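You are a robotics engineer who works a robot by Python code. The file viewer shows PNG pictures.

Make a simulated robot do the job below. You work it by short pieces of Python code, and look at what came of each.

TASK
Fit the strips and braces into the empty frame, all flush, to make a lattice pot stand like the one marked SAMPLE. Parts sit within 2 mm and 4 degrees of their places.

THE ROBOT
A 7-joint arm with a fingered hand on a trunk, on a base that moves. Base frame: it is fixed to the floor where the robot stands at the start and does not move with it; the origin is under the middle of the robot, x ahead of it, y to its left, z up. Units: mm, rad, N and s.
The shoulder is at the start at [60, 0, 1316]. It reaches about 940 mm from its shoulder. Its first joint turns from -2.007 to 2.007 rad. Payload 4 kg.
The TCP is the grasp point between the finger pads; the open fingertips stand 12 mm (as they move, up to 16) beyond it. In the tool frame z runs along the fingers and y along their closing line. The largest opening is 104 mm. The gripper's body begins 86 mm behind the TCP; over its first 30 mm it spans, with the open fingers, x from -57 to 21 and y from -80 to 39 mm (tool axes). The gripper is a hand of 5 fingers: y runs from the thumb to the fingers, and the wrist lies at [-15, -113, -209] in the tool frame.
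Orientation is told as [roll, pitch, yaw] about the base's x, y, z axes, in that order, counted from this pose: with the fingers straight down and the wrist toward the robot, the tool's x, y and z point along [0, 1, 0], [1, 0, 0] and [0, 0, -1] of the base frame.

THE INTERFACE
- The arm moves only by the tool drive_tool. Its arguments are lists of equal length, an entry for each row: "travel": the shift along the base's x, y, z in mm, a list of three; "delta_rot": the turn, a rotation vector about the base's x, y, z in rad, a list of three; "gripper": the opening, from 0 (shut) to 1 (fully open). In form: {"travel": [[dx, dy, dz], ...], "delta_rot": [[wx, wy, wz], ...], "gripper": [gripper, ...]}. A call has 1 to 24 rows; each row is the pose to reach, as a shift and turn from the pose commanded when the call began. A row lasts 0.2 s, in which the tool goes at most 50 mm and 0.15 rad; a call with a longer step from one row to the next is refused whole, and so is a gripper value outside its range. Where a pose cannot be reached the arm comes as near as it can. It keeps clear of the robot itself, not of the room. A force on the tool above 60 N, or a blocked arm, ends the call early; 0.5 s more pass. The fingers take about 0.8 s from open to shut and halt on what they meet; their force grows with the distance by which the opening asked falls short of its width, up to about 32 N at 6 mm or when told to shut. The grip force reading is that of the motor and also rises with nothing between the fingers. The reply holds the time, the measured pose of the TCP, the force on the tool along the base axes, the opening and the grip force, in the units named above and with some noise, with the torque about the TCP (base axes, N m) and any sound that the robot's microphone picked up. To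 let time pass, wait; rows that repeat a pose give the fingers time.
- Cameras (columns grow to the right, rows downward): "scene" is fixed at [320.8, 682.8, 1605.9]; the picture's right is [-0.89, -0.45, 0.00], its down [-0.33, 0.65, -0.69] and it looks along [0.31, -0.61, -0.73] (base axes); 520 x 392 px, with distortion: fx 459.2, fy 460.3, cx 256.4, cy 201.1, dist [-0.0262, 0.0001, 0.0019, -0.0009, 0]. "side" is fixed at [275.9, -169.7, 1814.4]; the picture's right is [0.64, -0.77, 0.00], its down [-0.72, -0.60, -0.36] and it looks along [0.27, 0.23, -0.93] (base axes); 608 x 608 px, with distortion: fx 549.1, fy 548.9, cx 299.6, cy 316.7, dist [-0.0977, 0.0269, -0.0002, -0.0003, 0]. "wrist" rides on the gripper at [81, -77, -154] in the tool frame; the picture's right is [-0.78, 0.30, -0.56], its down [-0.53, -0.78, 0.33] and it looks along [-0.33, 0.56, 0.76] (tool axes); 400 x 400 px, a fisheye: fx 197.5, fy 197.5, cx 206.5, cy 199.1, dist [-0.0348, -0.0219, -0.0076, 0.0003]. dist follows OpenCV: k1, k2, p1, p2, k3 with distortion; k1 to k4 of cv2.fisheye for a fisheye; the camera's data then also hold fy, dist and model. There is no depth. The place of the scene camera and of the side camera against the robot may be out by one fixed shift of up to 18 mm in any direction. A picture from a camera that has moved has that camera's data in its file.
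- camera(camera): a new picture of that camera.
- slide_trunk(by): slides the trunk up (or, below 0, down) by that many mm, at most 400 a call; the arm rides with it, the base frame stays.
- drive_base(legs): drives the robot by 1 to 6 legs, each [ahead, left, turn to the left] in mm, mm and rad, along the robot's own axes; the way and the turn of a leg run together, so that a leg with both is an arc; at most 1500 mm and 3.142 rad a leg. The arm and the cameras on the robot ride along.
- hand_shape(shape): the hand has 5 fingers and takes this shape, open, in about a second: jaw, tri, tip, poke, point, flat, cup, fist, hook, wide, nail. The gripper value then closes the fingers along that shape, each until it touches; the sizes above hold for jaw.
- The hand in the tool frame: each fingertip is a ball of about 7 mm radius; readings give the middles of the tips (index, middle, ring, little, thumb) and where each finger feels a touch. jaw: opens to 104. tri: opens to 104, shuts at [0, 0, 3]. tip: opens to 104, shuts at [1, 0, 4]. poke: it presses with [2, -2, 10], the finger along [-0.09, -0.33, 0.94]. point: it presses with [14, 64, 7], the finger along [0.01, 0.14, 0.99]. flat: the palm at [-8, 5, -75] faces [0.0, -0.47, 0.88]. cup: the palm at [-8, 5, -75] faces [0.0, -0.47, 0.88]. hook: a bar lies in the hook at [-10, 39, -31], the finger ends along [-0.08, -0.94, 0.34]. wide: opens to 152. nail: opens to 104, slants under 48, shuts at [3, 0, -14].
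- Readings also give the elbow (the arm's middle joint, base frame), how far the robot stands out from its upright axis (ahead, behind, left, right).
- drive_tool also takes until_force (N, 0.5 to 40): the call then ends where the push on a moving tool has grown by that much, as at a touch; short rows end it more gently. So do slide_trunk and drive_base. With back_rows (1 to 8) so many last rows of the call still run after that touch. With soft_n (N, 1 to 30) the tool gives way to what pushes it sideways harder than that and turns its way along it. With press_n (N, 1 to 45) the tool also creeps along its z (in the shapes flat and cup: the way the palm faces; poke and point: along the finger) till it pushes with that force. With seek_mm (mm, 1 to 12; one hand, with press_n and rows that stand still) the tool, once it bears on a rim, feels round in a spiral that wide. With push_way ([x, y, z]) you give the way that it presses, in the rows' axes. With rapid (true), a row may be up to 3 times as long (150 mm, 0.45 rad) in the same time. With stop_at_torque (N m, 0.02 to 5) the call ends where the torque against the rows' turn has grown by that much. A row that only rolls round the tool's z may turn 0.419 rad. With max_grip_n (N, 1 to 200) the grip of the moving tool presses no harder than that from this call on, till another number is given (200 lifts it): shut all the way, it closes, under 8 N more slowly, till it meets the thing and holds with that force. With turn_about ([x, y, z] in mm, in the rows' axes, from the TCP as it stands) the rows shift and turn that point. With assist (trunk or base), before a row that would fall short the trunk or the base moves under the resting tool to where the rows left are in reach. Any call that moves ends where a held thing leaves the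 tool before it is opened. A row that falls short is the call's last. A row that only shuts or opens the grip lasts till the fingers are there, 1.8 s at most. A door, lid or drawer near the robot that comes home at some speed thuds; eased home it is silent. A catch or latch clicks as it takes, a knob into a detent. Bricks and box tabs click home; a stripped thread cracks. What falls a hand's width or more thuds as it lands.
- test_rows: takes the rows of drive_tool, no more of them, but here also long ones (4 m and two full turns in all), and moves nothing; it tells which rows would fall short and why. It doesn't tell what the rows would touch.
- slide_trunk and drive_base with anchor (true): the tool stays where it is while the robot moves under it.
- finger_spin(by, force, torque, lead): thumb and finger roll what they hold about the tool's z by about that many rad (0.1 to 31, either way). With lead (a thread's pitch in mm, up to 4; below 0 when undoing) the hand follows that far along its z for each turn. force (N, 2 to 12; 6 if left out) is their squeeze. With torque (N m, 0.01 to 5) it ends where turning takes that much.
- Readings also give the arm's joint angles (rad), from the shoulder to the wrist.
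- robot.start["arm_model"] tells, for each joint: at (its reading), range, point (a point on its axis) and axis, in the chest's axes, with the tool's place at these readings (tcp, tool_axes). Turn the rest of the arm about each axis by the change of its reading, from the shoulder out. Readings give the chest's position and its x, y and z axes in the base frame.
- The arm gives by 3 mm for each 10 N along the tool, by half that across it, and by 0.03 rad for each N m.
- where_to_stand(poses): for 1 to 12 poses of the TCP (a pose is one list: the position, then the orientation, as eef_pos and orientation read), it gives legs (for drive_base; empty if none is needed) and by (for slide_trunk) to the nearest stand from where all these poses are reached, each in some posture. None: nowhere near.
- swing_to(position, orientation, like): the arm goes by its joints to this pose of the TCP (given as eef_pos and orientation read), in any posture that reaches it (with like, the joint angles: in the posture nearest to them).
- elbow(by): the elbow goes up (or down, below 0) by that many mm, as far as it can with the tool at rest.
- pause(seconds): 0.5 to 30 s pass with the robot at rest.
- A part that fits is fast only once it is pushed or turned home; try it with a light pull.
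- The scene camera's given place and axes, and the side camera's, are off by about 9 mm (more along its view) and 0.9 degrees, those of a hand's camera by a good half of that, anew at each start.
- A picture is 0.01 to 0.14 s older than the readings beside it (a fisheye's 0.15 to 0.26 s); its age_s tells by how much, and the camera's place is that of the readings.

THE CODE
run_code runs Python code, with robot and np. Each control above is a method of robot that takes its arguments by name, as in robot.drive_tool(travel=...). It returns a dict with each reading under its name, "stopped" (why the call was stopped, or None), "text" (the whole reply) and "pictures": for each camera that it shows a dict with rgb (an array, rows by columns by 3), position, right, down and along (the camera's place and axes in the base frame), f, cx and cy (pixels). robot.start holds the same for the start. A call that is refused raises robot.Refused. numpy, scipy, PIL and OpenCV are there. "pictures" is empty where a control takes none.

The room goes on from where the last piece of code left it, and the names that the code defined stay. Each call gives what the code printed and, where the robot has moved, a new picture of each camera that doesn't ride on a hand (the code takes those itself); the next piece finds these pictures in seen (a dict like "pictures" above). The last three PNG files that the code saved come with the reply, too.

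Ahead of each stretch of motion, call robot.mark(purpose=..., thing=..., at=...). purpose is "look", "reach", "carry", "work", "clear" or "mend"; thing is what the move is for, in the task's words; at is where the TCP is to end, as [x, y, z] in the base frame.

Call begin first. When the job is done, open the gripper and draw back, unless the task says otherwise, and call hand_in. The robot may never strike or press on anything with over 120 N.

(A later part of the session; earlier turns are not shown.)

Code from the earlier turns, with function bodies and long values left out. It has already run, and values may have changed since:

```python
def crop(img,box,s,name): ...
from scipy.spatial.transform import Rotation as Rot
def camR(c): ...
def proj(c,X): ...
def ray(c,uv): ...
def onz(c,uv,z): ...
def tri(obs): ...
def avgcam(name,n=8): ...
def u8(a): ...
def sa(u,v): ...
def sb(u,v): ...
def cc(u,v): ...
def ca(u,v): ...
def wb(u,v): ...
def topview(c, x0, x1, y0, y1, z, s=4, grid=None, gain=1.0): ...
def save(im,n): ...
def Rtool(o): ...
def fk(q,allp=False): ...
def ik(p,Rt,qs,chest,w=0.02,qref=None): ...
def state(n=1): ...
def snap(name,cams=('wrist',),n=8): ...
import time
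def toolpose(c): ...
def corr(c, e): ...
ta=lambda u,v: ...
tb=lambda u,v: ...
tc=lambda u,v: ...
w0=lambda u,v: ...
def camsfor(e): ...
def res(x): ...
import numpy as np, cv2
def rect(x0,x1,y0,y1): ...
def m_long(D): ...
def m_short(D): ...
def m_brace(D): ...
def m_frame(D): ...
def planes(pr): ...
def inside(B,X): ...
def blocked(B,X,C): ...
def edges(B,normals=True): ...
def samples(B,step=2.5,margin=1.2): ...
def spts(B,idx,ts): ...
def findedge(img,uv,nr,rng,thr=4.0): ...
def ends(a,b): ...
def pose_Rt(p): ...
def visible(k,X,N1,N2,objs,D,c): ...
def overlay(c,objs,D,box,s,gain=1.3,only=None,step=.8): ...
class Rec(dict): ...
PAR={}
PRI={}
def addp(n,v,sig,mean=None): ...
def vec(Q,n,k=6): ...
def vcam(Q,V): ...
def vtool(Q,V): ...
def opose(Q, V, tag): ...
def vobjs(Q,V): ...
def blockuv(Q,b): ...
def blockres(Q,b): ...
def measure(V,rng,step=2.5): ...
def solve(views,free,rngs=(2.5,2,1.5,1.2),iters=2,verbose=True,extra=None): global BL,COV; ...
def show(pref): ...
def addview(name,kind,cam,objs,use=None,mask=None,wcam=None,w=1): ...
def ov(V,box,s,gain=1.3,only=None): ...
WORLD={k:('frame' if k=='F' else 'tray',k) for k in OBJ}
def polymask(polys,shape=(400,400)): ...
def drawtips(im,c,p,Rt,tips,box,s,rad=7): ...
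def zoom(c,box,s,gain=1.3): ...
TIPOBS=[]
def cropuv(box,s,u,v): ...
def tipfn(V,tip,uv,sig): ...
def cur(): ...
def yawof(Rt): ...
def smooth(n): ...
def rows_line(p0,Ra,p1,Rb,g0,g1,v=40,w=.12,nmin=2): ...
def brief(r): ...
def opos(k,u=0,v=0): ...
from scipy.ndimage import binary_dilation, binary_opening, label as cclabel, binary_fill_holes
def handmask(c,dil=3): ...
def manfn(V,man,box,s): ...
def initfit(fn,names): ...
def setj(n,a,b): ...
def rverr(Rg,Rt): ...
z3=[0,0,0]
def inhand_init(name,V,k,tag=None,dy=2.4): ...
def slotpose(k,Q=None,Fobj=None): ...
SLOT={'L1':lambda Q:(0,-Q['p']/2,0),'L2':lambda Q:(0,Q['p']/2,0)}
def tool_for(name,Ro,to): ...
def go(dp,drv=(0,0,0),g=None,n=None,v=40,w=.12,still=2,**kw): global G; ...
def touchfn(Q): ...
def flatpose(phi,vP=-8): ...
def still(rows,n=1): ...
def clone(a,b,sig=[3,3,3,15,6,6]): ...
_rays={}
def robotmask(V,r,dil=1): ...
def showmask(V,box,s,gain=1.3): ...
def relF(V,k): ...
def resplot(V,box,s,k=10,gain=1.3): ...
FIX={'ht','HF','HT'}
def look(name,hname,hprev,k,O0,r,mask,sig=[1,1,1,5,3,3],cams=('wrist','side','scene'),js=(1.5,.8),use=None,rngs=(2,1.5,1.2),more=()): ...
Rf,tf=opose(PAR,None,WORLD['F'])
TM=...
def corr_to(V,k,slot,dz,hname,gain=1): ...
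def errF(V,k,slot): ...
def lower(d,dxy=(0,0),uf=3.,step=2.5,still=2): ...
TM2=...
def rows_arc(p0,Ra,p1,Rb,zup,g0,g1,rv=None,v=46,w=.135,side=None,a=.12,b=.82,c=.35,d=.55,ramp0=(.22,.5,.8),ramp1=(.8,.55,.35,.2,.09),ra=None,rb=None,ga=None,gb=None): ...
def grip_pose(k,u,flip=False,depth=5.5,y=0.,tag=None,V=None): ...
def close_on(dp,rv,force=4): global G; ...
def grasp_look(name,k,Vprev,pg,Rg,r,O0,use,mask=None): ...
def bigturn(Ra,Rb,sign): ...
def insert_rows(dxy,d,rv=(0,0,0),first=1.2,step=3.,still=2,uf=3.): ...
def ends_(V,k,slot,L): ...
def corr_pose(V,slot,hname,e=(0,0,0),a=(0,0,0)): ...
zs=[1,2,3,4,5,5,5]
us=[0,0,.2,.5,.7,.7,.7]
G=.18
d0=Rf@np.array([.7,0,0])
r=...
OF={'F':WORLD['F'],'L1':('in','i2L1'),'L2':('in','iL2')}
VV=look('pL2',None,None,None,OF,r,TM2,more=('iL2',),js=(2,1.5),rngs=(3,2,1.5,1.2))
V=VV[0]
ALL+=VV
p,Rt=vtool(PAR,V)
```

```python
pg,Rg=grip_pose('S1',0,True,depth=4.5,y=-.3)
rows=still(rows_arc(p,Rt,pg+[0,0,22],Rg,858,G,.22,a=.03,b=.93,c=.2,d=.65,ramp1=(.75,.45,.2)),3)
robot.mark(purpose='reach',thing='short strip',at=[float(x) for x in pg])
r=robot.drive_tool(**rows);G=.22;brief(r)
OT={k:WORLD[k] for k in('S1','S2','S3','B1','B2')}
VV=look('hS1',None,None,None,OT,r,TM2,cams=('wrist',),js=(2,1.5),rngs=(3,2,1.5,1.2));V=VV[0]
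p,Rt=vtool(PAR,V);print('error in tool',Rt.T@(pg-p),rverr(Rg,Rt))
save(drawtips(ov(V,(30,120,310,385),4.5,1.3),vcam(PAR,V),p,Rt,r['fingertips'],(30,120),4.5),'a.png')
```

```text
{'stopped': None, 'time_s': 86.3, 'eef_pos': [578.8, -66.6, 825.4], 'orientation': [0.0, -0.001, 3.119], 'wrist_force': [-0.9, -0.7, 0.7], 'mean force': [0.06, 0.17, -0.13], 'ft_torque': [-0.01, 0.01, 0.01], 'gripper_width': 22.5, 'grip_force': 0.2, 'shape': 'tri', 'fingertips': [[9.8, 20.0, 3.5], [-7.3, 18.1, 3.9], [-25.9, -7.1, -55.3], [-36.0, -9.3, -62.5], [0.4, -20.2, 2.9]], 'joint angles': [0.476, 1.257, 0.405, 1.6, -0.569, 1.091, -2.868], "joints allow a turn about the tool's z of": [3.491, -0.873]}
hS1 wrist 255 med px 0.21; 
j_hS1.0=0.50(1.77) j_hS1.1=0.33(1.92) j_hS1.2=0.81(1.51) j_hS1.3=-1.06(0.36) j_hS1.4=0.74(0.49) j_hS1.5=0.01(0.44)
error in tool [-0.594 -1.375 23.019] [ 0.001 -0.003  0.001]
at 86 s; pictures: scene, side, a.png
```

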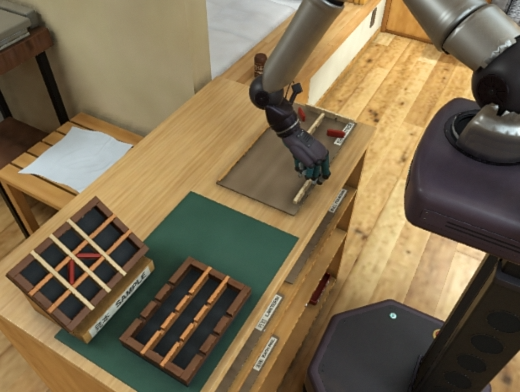

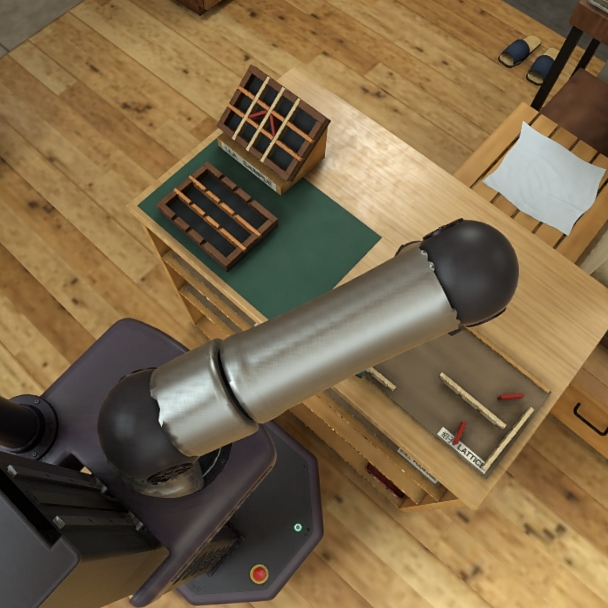

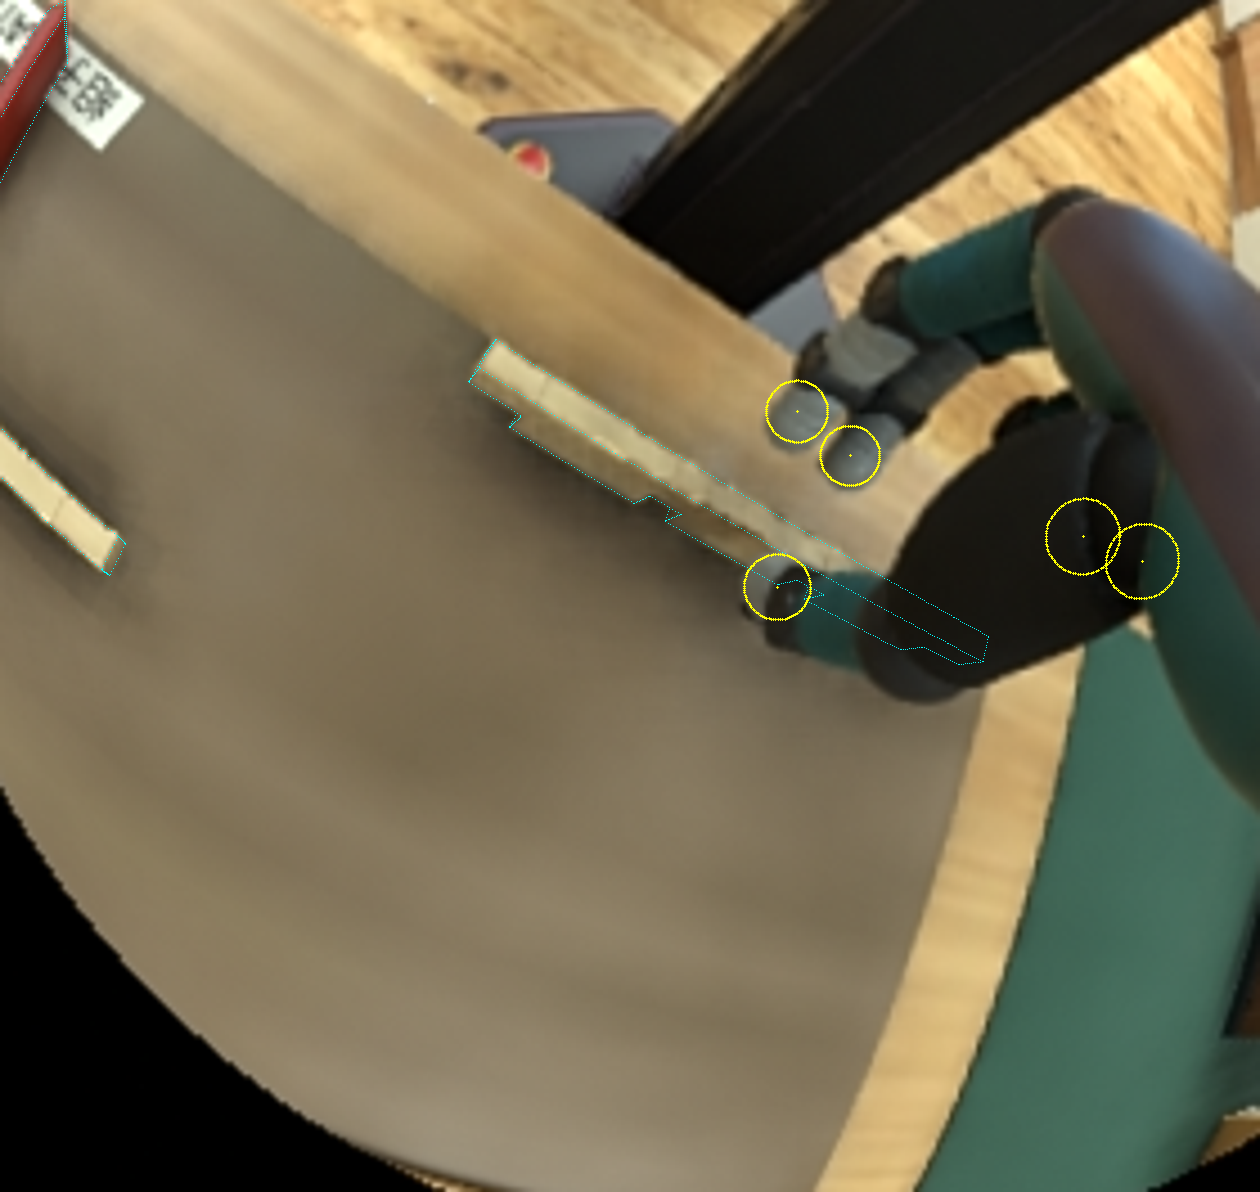

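```python
ALL+=VV;setj('hS1',1,.7)
def descend_close(dp,rv,force=4,gmid=.17):
    global G
    sz=[.15,.5,.82,.97,1,1,1,1];sh=[.5,1,1,1,1,1,1,1];gs=[G,G,(G+gmid)/2,gmid,gmid-.03,.115,0,0]
    r=robot.drive_tool(travel=[[float(dp[0]*a),float(dp[1]*a),float(dp[2]*b)] for a,b in zip(sh,sz)],delta_rot=[list(map(float,rv*a)) for a in sh],gripper=gs,max_grip_n=force);G=0;return r
pg,Rg=grip_pose('S1',0,True,depth=4.8,y=-.6)
r=descend_close(pg-p,rverr(Rg,Rt));brief(r)
VV=grasp_look('cS1','S1',V,pg,Rg,r,OT,['S1','S2','B2']);V=VV[0]
save(ov(V,(50,120,310,345),5,1.3),'a.png')
def short_target(slot,hname):
    best=None
    for sg in (1,-1):
        SLOT['tmp']=lambda Q:SLOT[slot](Q)[:2]+(sg*np.pi/2,)
        Ro,to=slotpose('tmp');pt,Rtt=tool_for(hname,Ro,to)
        if yawof(Rtt)[2]>0: best=sg
    i=int(slot[1])-1;SLOT[slot]=lambda Q:(Q['n1']-i*Q['p'],0,best*np.pi/2)
    Ro,to=slotpose(slot);return tool_for(hname,Ro,to)
pt,Rtt=short_target('S1','cS1_h');p,Rt=vtool(PAR,V);print(pt,yawof(Rtt))
rows=still(rows_arc(p,Rt,pt+[0,0,25],Rtt,846,0,0,v=42,a=.1,b=.92,c=.25,d=.75,ramp0=(.12,.3,.6,.85),ramp1=(.75,.45,.2)),3)
print(np.c_[np.round(rows['travel']),np.round(rows['delta_rot'],2)]);print(robot.test_rows(**rows)['text'])
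```

```text
{'stopped': None, 'time_s': 89.8, 'eef_pos': [581.2, -66.3, 802.0], 'orientation': [-0.005, 0.003, 3.128], 'wrist_force': [-0.5, -0.2, 0.1], 'mean force': [-0.07, 0.03, 0.05], 'ft_torque': [0.01, 0.01, -0.01], 'gripper_width': 4.4, 'grip_force': 4.1, 'shape': 'tri', 'fingertips': [[9.0, 8.9, 3.7], [-8.4, 9.4, 4.2], [-25.0, -7.4, -60.9], [-35.6, -7.5, -67.4], [1.0, -11.2, 3.0]], 'touch': [[8.5, 3.0, 3.9], [-8.3, 2.2, 4.1], None, None, [0.1, -4.6, 3.1]], 'joint angles': [0.464, 1.314, 0.391, 1.562, -0.588, 1.065, -2.873], "joints allow a turn about the tool's z of": [3.316, -0.873]}
cS1 wrist 196 med px 0.20; 
cS1_h.0=-0.85(0.62) cS1_h.1=0.24(0.47) cS1_h.2=4.78(0.90) cS1_h.3=-0.46(2.30) cS1_h.4=0.21(1.41) cS1_h.5=-157.87(1.06) j_cS1.0=0.55(1.42) j_cS1.1=0.30(1.44) j_cS1.2=0.12(1.41) j_cS1.3=-0.73(0.25) j_cS1.4=0.70(0.45) j_cS1.5=-0.59(0.61)
[641.028 426.354 805.11 ] [-0.002 -0.005  1.531]
[[  0.     0.     5.     0.     0.    -0.  ]
 [  0.     0.    17.     0.     0.    -0.  ]
 [  2.    13.    36.     0.     0.    -0.04]
 [  6.    45.    45.     0.     0.    -0.15]
 [ 11.    85.    45.     0.     0.    -0.28]
 [ 16.   125.    45.     0.     0.    -0.4 ]
 [ 21.   165.    45.     0.     0.    -0.53]
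 [ 26.   205.    45.     0.     0.    -0.66]
 [ 31.   245.    45.     0.     0.    -0.79]
 [ 35.   285.    45.     0.     0.    -0.92]
 [ 40.   325.    45.     0.     0.    -1.05]
 [ 45.   365.    45.     0.     0.01  -1.18]
 [ 50.   405.    45.     0.     0.01  -1.31]
 [ 55.   445.    45.     0.     0.01  -1.44]
 [ 59.   475.    42.     0.     0.01  -1.53]
 [ 61.   492.    36.     0.     0.01  -1.59]
 [ 62.   495.    29.     0.     0.01  -1.6 ]
 [ 62.   495.    29.     0.     0.01  -1.6 ]
 [ 62.   495.    29.     0.     0.01  -1.6 ]
 [ 62.   495.    29.     0.     0.01  -1.6 ]]
every row is in reach
fingertips at the last pose, as now bent (base frame): [[634.0, 438.0, 827.0], [652.0, 437.0, 827.0], [667.0, 420.0, 892.0], [678.0, 420.0, 898.0], [642.0, 417.0, 828.0]]
at 90 s; pictures: scene, side, a.png
```

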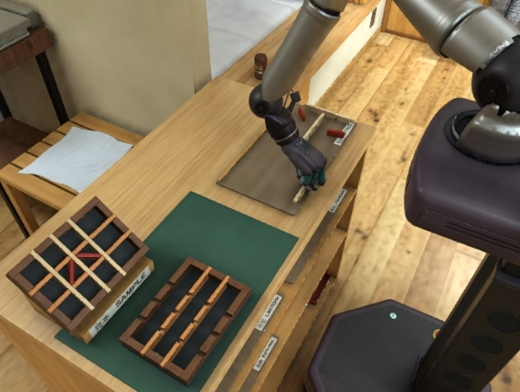

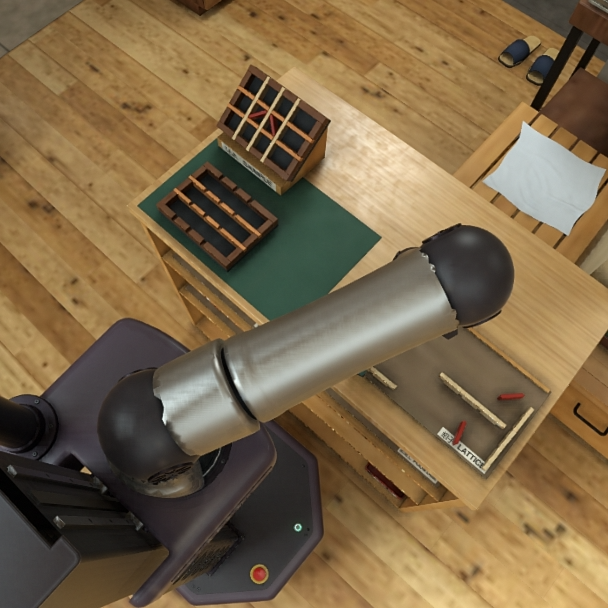

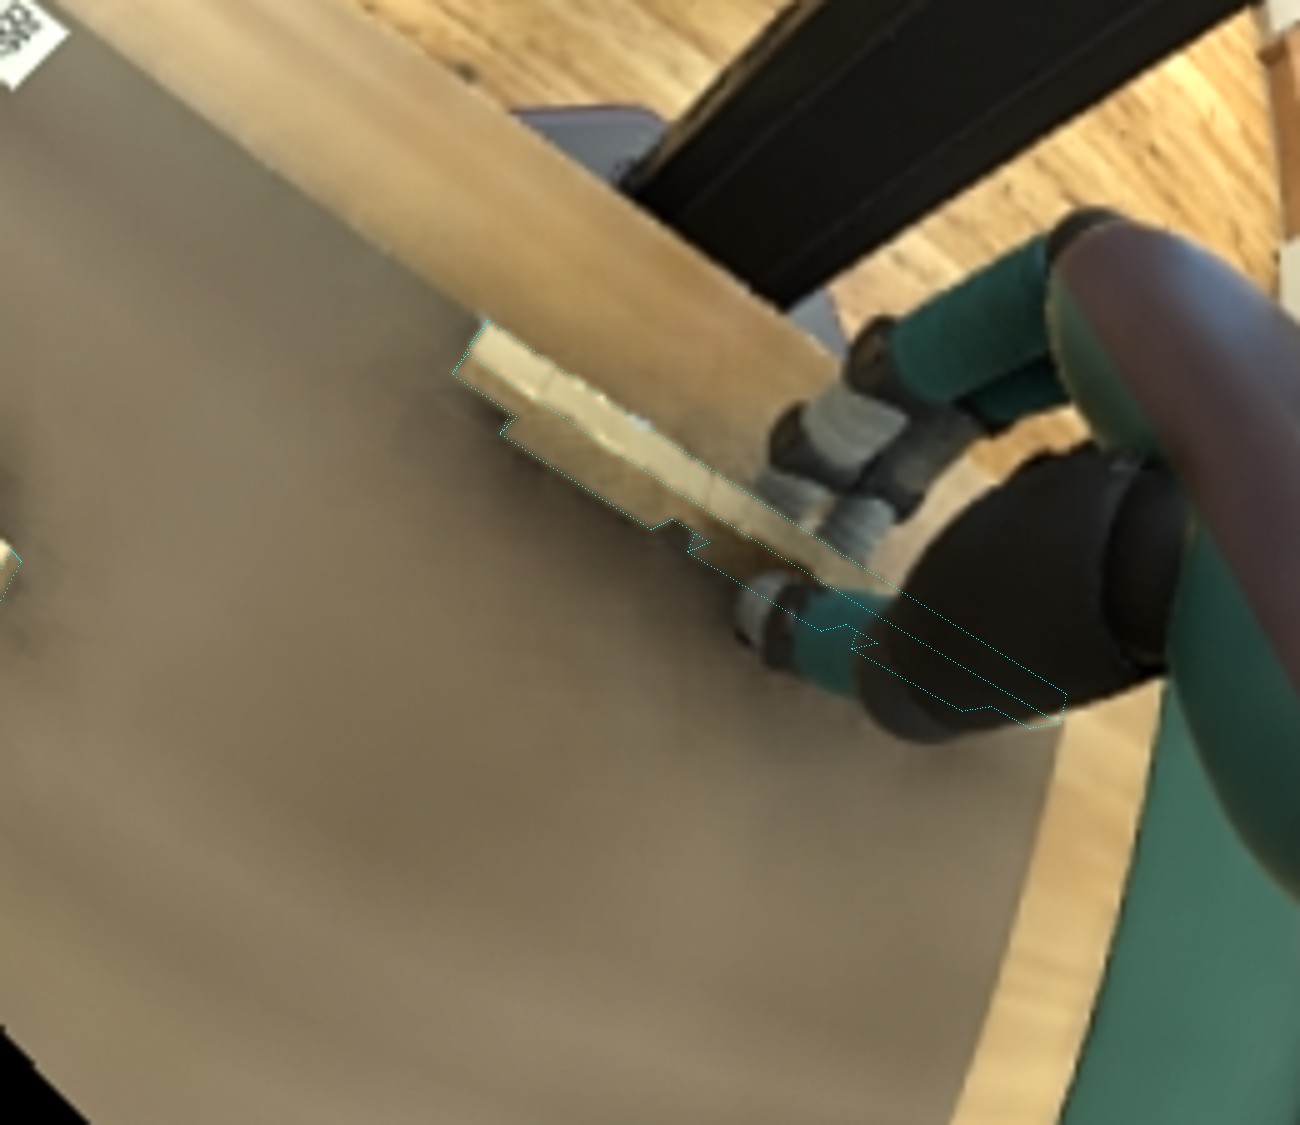

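```python
robot.mark(purpose='carry',thing='short strip',at=[float(x) for x in pt])
r=robot.drive_tool(**rows);brief(r)
VV=look('aS1','aS1_h','cS1_h','S1',OF,r,TM,sig=[2,2,1.5,12,4,4],js=(2,1.5),rngs=(3,2,1.5,1.2));V=VV[0];errF(V,'S1','S1');ends_(V,'S1','S1',PAR['LS']);print(PAR['FS']/2-PAR['r'])
save(ov(V,(80,130,340,380),5,1.3),'a.png');save(showmask(VV[1],(150,145,300,280),7),'b.png');save(showmask(VV[2],(110,235,270,392),7),'c.png')
```

```text
{'stopped': None, 'time_s': 94.6, 'eef_pos': [643.7, 427.5, 829.7], 'orientation': [-0.002, -0.001, 1.53], 'wrist_force': [0.0, 0.2, -0.4], 'mean force': [0.04, -0.03, -0.09], 'ft_torque': [0.01, 0.02, 0.03], 'gripper_width': 4.6, 'grip_force': 3.7, 'shape': 'tri', 'fingertips': [[9.0, 8.9, 3.7], [-8.4, 9.4, 4.2], [-25.3, -4.9, -62.6], [-37.3, -6.7, -68.2], [1.0, -11.2, 3.0]], 'touch': [[9.4, 3.2, 4.5], [-8.5, 3.1, 3.8], None, None, [-0.3, -4.8, 3.0]], 'joint angles': [-0.244, 1.354, 0.585, 1.421, 0.227, 0.159, -1.447], "joints allow a turn about the tool's z of": [3.665, -1.92]}
aS1 wrist 1026 med px 0.21; aS1 side 145 med px 0.20; aS1 scene 904 med px 0.13; 
aS1_h.0=-1.18(0.41) aS1_h.1=0.61(0.42) aS1_h.2=4.90(0.71) aS1_h.3=-1.82(1.93) aS1_h.4=-1.96(1.45) aS1_h.5=-156.85(0.82) j_aS1.0=-0.72(1.46) j_aS1.1=-0.67(1.46) j_aS1.2=-0.89(0.82) j_aS1.3=0.18(0.25) j_aS1.4=0.39(0.33) j_aS1.5=0.31(0.22)
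S1: along 1.08 across 0.40 up 24.54 | roll -0.014 pitch -0.021 yaw 0.008
end 1 body bottom corner [63.31  0.61  6.57] tenon underside [70.26  0.79 16.36]
end -1 body bottom corner [-60.35  -0.34   4.01] tenon underside [-67.7   -0.26  13.51]
62.06332819739786
at 95 s; pictures: scene, side, a.png, b.png, c.png
```

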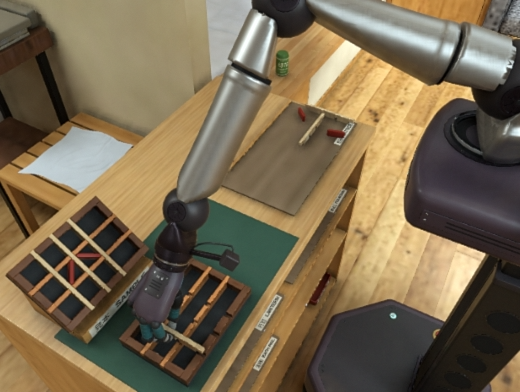

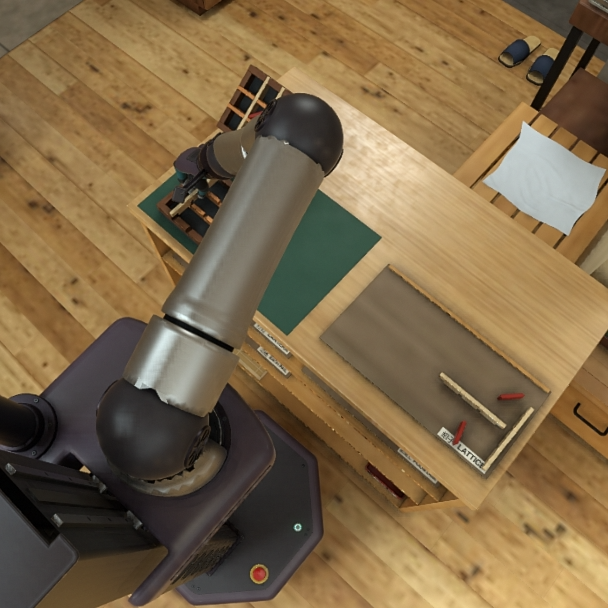

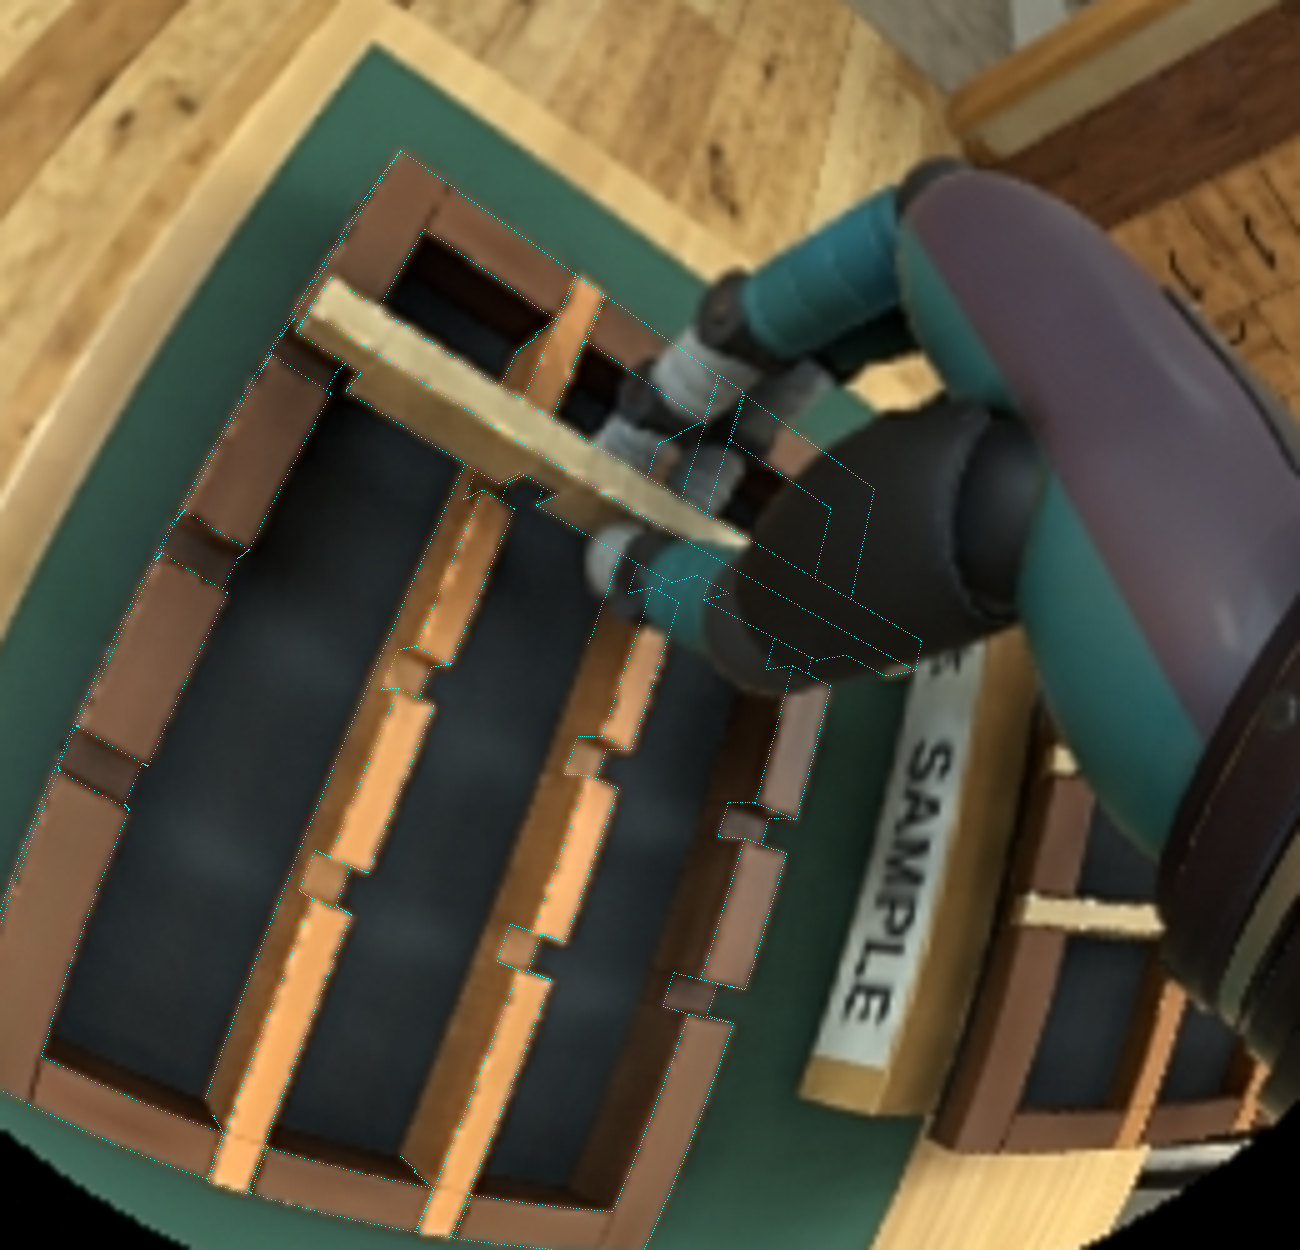

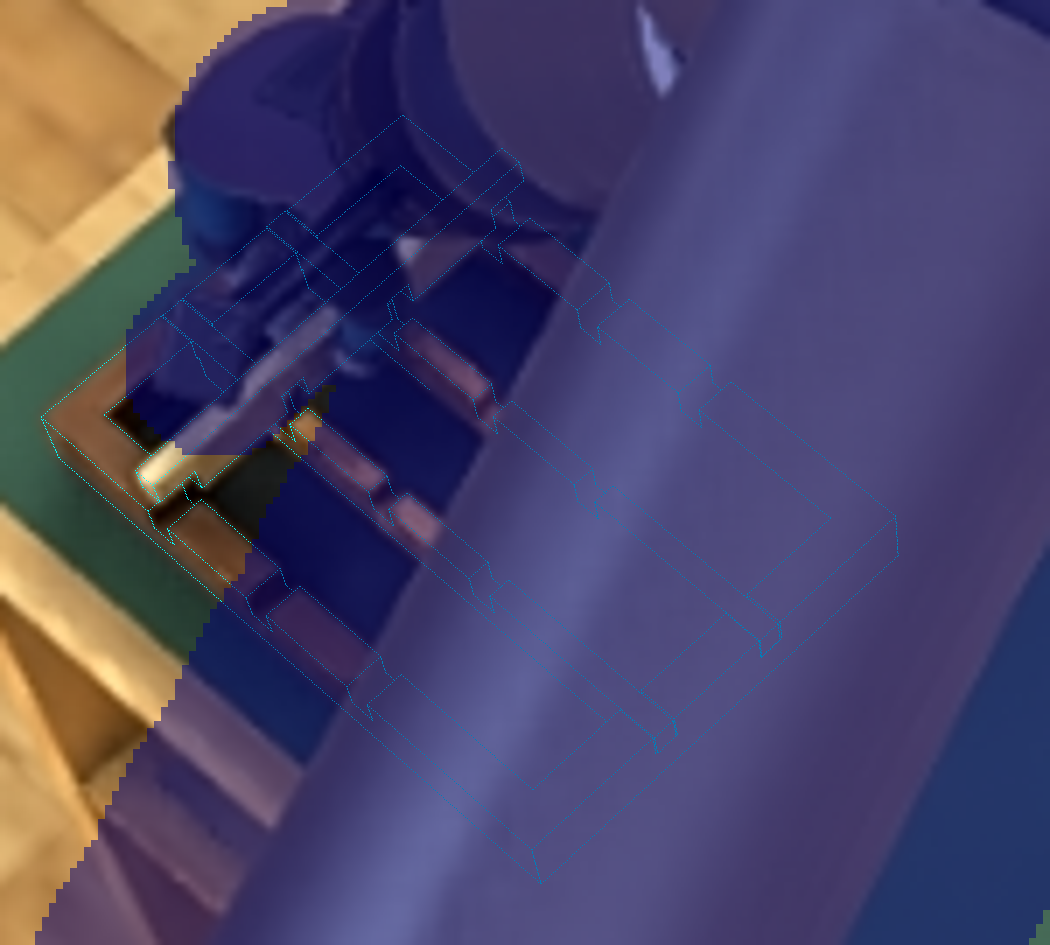

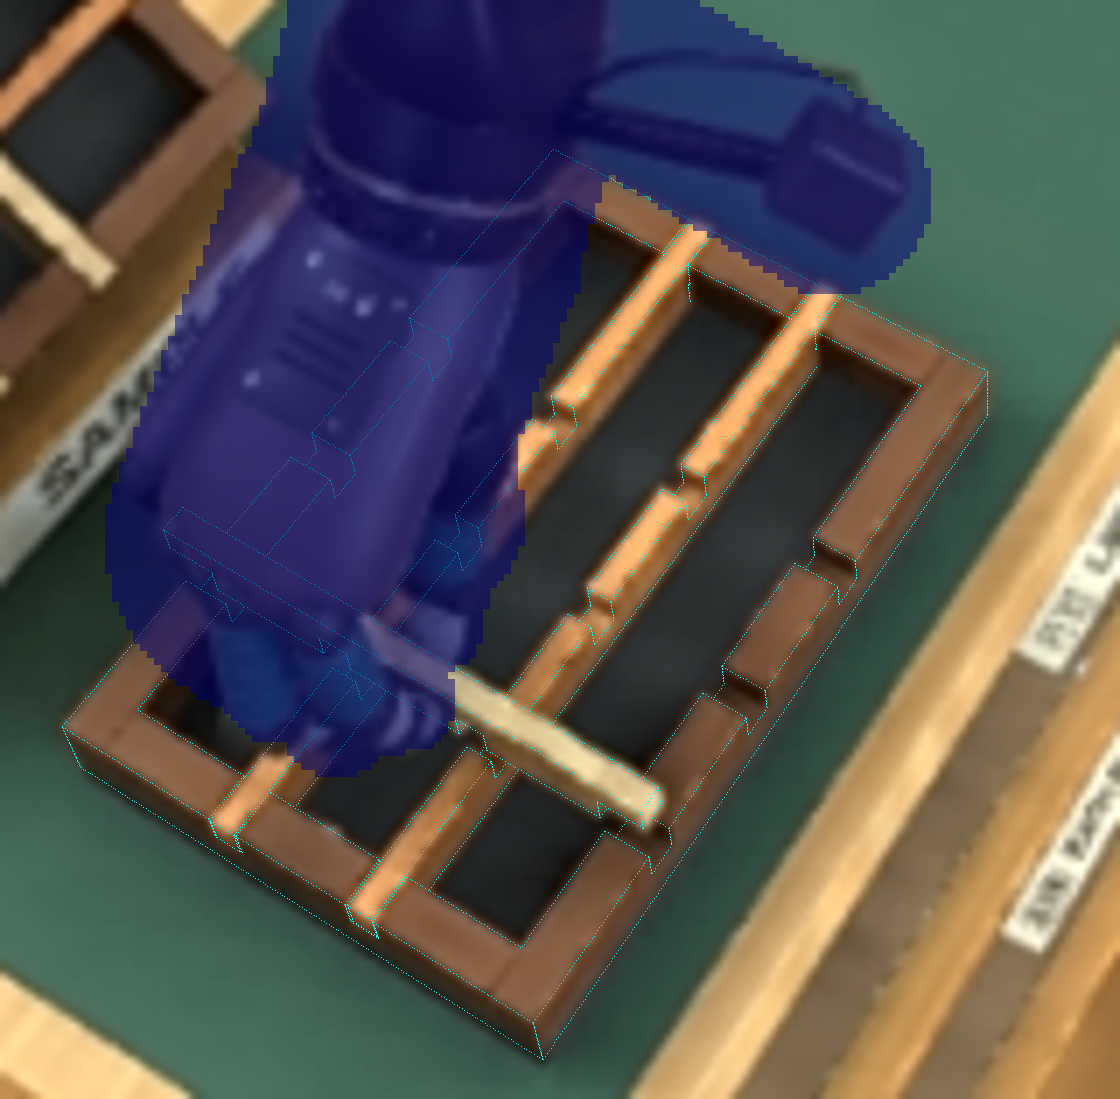

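```python
def capmask(V,caps):
    c=vcam(PAR,V);d=_rays[V['kind']];Hh,Ww=V['cam']['rgb'].shape[:2];m=np.zeros(len(d),bool)
    for a,b,rad in caps:
        n=max(2,int(np.linalg.norm(b-a)/rad*4)+1)
        for t in np.linspace(0,1,n):
            w=a+(b-a)*t-c['position'];L=np.linalg.norm(w); m|=(d@w)>np.sqrt(max(L*L-rad*rad,0))
    return m.reshape(Hh,Ww)
def robotmask(V,r,dil=1):
    p,Rt=vtool(PAR,V);T=lambda x:p+Rt@np.array(x,float);tp=np.array(r['fingertips'])
    wr=T([-15,-113,-209]);el=np.array(r['elbow']);sh=np.array(r['chest position'])+[60,0,0]
    arm=capmask(V,[(el,wr,42),(sh,el,56),(wr,T([-15,-50,-122]),32)])
    caps=[(wr,T([-15,-50,-122]),40),(T([-16,-45,-115]),T([-16,12,-60]),44),(T([0,-85,-170]),T([85,-82,-162]),21),
          (T([-5,-35,-70]),T([0,tp[4][1]-14,-25]),17),(T([0,tp[4][1]-14,-25]),T(tp[4]),11)]
    for i in (0,1): caps+=[(T([tp[i][0],28,-60]),T([tp[i][0],tp[i][1]+22,-28]),14),(T([tp[i][0],tp[i][1]+22,-28]),T(tp[i]),11)]
    hand=binary_dilation(capmask(V,caps),iterations=dil);a=V['cam']['rgb']
    part=((a[...,0]>125)&(a[...,0]-a[...,2]>42))|((a[...,0]>70)&(a[...,0]>2.2*a[...,1]))
    return arm|(hand&~binary_dilation(part,iterations=2))
for W in VV[1:]: W['mask']=robotmask(W,r)
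SM=binary_dilation(polymask([[(197,217),(200,203),(213,188),(228,172),(265,158),(280,158),(400,200),(400,400),(310,400),(305,298),(290,284),(283,268),(287,257),(283,253),(266,262),(250,266),(236,270),(221,262),(216,258),(204,253),(197,246),(199,236),(206,235),(226,243),(232,237),(226,231),(214,224)]]),iterations=1)
V['mask']=SM
ALL+=VV;setj('aS1',1,.7);PRI['aS1_h.4']=(0.2,1.5)
t=time.time();solve(ALL,lambda n:n not in FIX,rngs=(1.2,),iters=3,extra=TIPOBS+[touchfn],verbose=False);print(time.time()-t)
show(lambda n:not n.startswith(('j_','h2','hL1','hF','hU','fL1','cL2','lL2','uL1','iL1')) and 'L2_' not in n);errF(V,'S1','S1');ends_(V,'S1','S1',PAR['LS'])
save(showmask(V,(110,160,290,300),7,1.3),'a.png');save(showmask(VV[1],(155,165,235,235),13),'b.png');save(showmask(VV[2],(130,300,220,375),12),'c.png')
```

```text
19.372605562210083
LL=215.74(0.31) LS=152.13(0.34) w=7.82(0.06) H=19.24(0.10) ws=8.78(0.13) tl=14.15(0.22) hn=9.65(0.12) hs=10.26(0.72) ht=9.60(0.00) n1=54.18(0.10) p=44.03(0.07) LB=49.23(0.81) wb=6.77(0.32) kb=4.33(0.75) HB=19.35(0.56) FL=215.37(0.26) FS=151.52(0.20) r=13.75(0.06) HF=19.20(0.00) HT=23.00(0.00) wf=8.78(0.09) hf=9.71(0.19) side.0=1.49(2.30) side.1=-0.44(2.03) side.2=5.89(0.98) side.3=3.22(2.61) side.4=8.14(1.99) side.5=-7.12(1.53) bias_side=-0.04(0.03) scene.0=2.21(1.34) scene.1=5.45(1.34) scene.2=16.03(1.21) scene.3=-0.74(1.48) scene.4=22.94(0.85) scene.5=-16.73(1.53) bias_scene=-0.00(0.02) wrist.0=1.01(2.01) wrist.1=-4.30(2.21) wrist.2=-0.46(0.96) wrist.3=3.92(0.30) wrist.4=-5.90(0.32) wrist.5=0.25(0.46) bias_wrist=-0.08(0.02) zF=809.80(0.46) zT=786.90(0.49) L1.x=651.51(0.30) L1.y=-77.50(0.35) L1.a=116.16(0.14) L2.x=728.62(0.37) L2.y=-151.71(0.39) L2.a=-153.99(0.16) S1.x=579.35(0.28) S1.y=-68.42(0.34) S1.a=155.03(0.14) S2.x=654.35(0.41) S2.y=-270.06(0.49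) S2.a=153.76(0.20) S3.x=638.50(0.66) S3.y=-362.74(0.52) S3.a=-5.71(0.30) B1.x=709.82(0.80) B1.y=-324.04(0.78) B1.a=-82.63(1.84) B2.x=589.77(0.55) B2.y=-286.75(0.49) B2.a=23.48(1.09) F.x=638.24(0.27) F.y=371.21(0.27) F.a=152.36(0.09) in.f=-0.97(0.35) in.a=0.57(0.19) in.cx=-0.08(0.43) in.cy=0.36(0.40) in.k=0.16(0.12) i2L1.0=-0.04(0.13) i2L1.1=-21.74(0.07) i2L1.2=0.19(0.15) i2L1.3=-0.17(1.07) i2L1.4=-0.11(0.21) i2L1.5=-0.03(0.09) iL2.0=-0.34(0.17) iL2.1=22.21(0.09) iL2.2=0.31(0.20) iL2.3=0.24(0.80) iL2.4=0.09(0.26) iL2.5=-0.05(0.11) cS1_0.0=-0.60(0.00) cS1_0.1=-0.00(0.00) cS1_0.2=4.80(0.00) cS1_0.3=0.00(0.00) cS1_0.4=0.00(0.00) cS1_0.5=-157.08(0.00) cS1_h.0=-0.85(0.00) cS1_h.1=0.24(0.00) cS1_h.2=4.78(0.00) cS1_h.3=-0.46(0.00) cS1_h.4=0.21(0.00) cS1_h.5=-157.87(0.00) aS1_h.0=-0.93(0.36) aS1_h.1=0.35(0.46) aS1_h.2=4.42(0.63) aS1_h.3=-1.50(1.85) aS1_h.4=-1.02(1.02) aS1_h.5=-156.54(0.62)
S1: along 1.21 across 0.52 up 24.02 | roll -0.010 pitch -0.011 yaw 0.011
end 1 body bottom corner [63.33  1.02  5.46] tenon underside [70.37  1.2  15.18]
end -1 body bottom corner [-60.48  -0.37   4.1 ] tenon underside [-67.74  -0.35  13.66]
at 95 s; pictures: a.png, b.png, c.png
```

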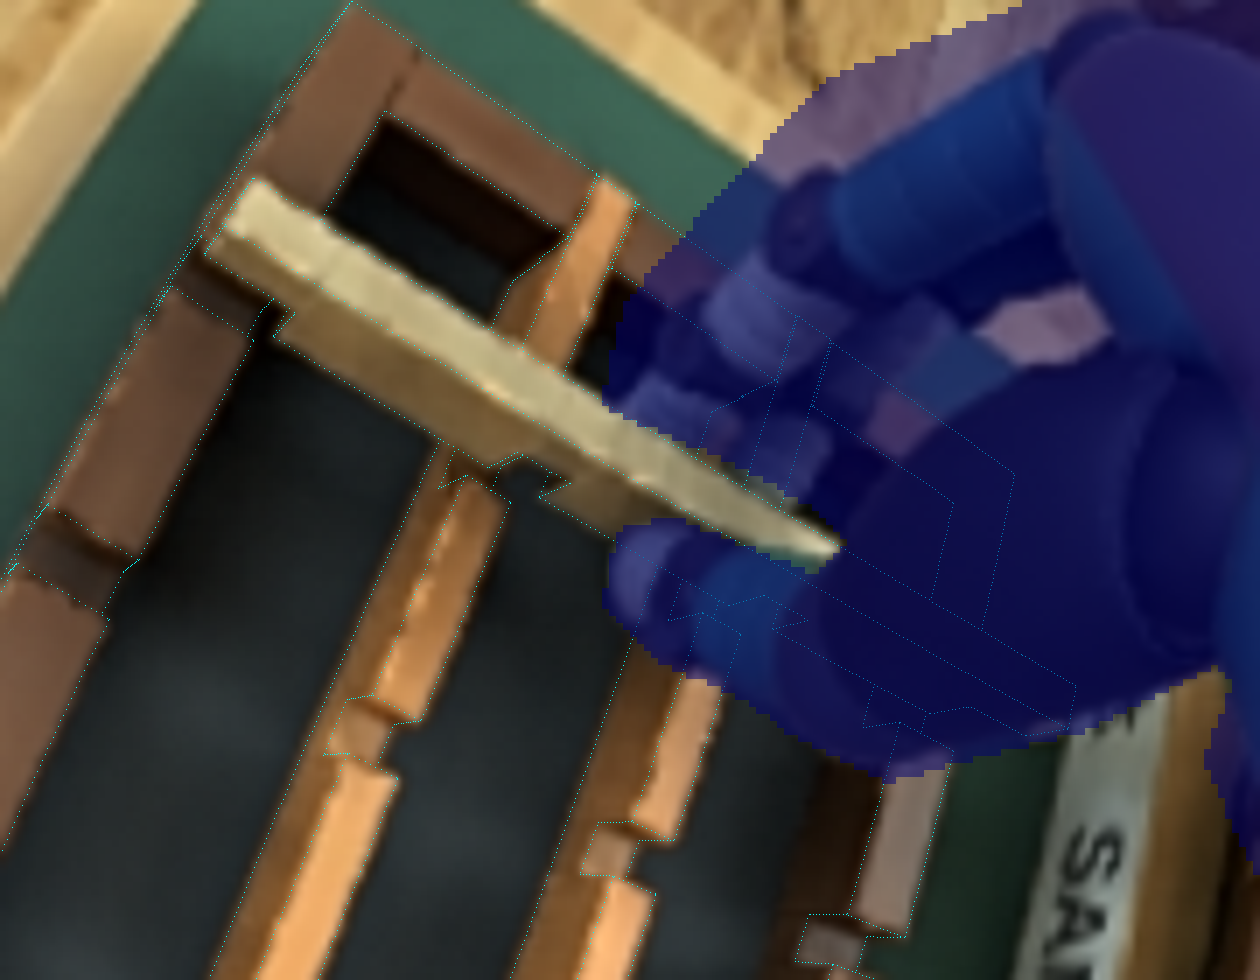

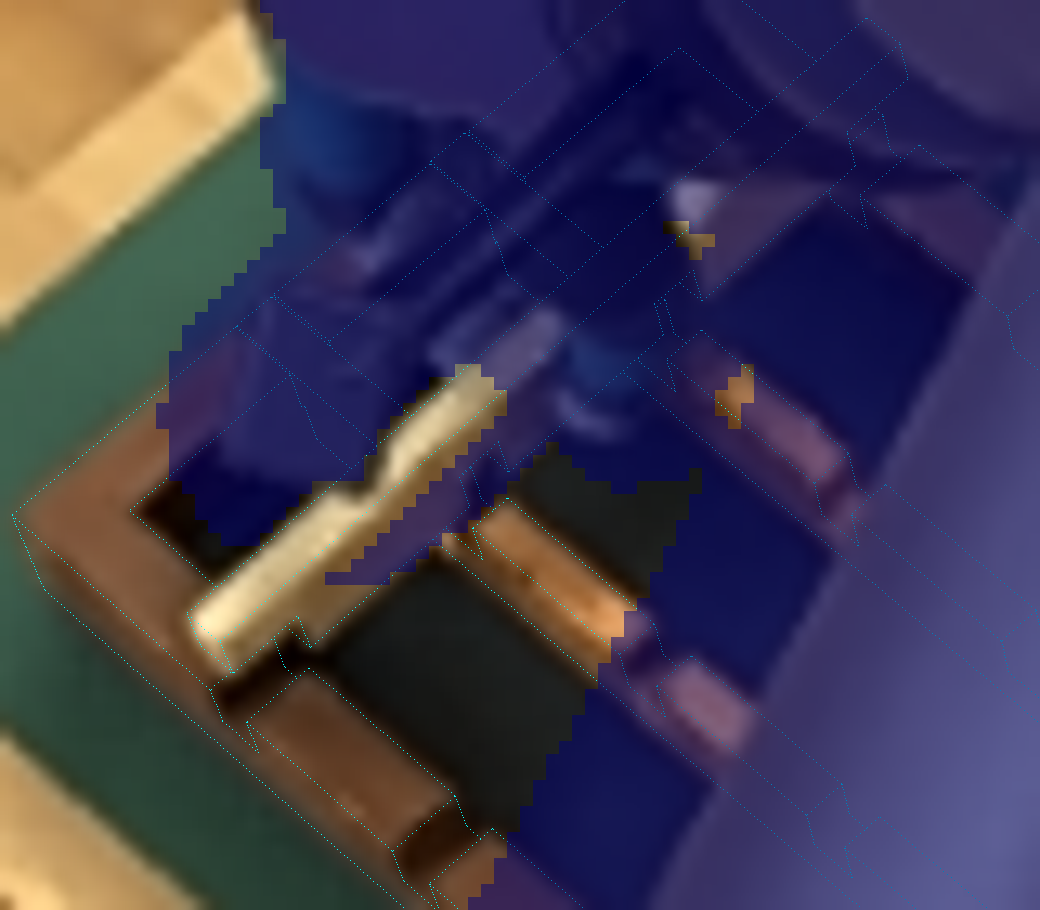

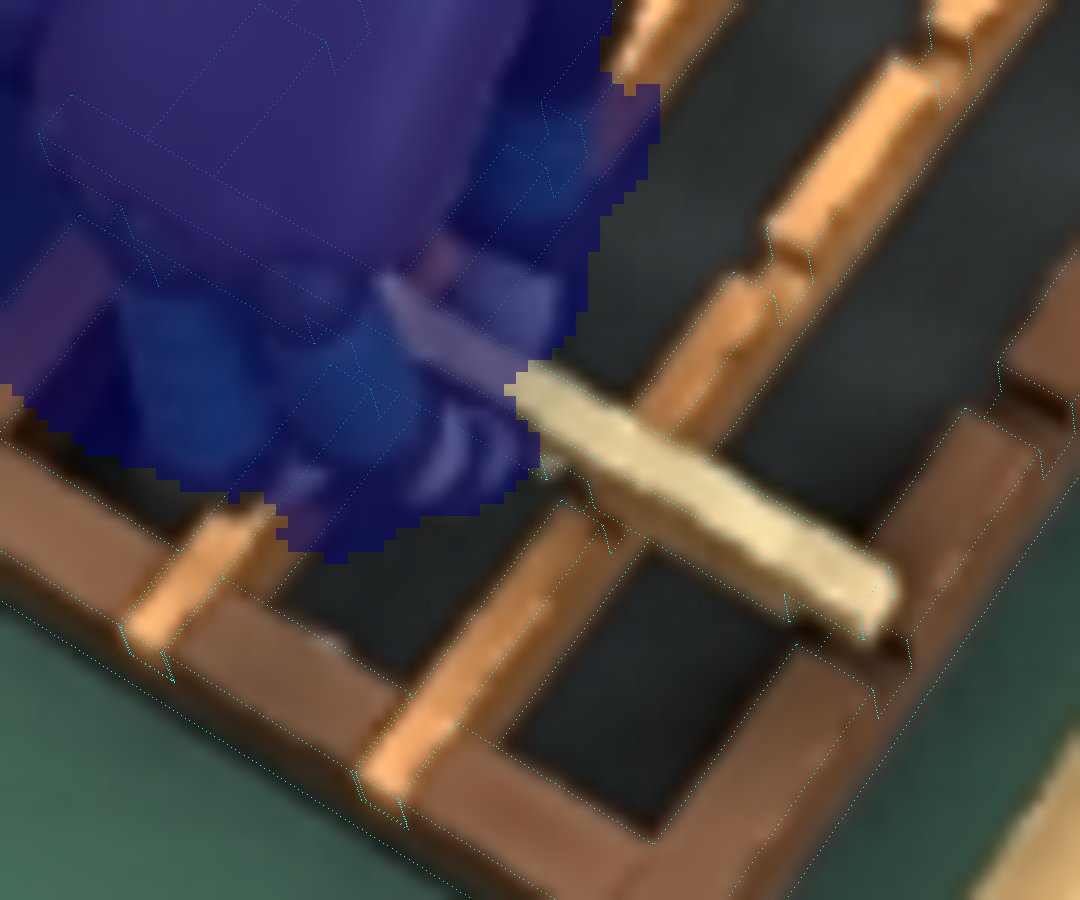

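```python
sgS={}
def set_short(slot,sg):
    i=int(slot[1])-1;SLOT[slot]=lambda Q:(Q['n1']-i*Q['p']-.1,.12,sg*np.pi/2);sgS[slot]=sg
set_short('S1',int(np.sign(SLOT['S1'](PAR)[2])));print(sgS)
def look2(name,hname,k,O0,r,mask,prev,js=(1.5,1.2),rngs=(2,1.5,1.2)):
    # the part has not been touched: one in-hand pose for all views since the last contact
    v=snap(name,('wrist','side','scene'),10);v['r']=r;O=dict(O0);O[k]=('hand',hname)
    V=addview(name,'wrist',v['wrist'],O,mask=mask);setj(name,*js);out=[V]
    for cn in('side','scene'):
        W=addview(name,cn,v[cn],O,wcam=v['wrist']);W['mask']=robotmask(W,r);out.append(W)
    solve(out,lambda n:n.startswith('j_'+name+'.'),rngs=(3,2),verbose=False)
    pre=tuple('j_'+x['name']+'.' for x in prev+out)+(hname+'.',)
    solve(prev+out,lambda n:n.startswith(pre),rngs=rngs,verbose=False);show(lambda n:n.startswith((hname+'.','j_'+name+'.')))
    return out
HV=list(VV)
dp,rv=corr_pose(V,'S1','aS1_h',(0,0,20.8));print(dp,rv)
r=go(dp,rv,n=2,still=3);print(r['eef_pos'],r['mean force'])
VV=look2('bS1','aS1_h','S1',OF,r,SM,HV);V=VV[0];HV+=VV;errF(V,'S1','S1');ends_(V,'S1','S1',PAR['LS'])
```

```text
{'S1': -1}
[-1.396 -0.514 -3.212] [ 0.011  0.011 -0.011]
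[642.3, 427.3, 827.1] [-0.37, 0.17, -0.15]
aS1_h.0=-0.75(0.25) aS1_h.1=0.45(0.29) aS1_h.2=4.28(0.43) aS1_h.3=-2.04(1.33) aS1_h.4=-1.44(0.86) aS1_h.5=-156.80(0.50) j_bS1.0=-1.31(1.18) j_bS1.1=0.32(1.19) j_bS1.2=-1.99(0.74) j_bS1.3=-0.81(0.21) j_bS1.4=-0.84(0.27) j_bS1.5=0.52(0.19)
S1: along 0.30 across -0.61 up 21.80 | roll -0.006 pitch 0.002 yaw -0.002
end 1 body bottom corner [62.18 -0.85  2.43] tenon underside [69.35 -0.81 12.06]
end -1 body bottom corner [-61.65  -0.59   2.69] tenon underside [-68.78  -0.52  12.34]
at 96 s; pictures: scene, side
```

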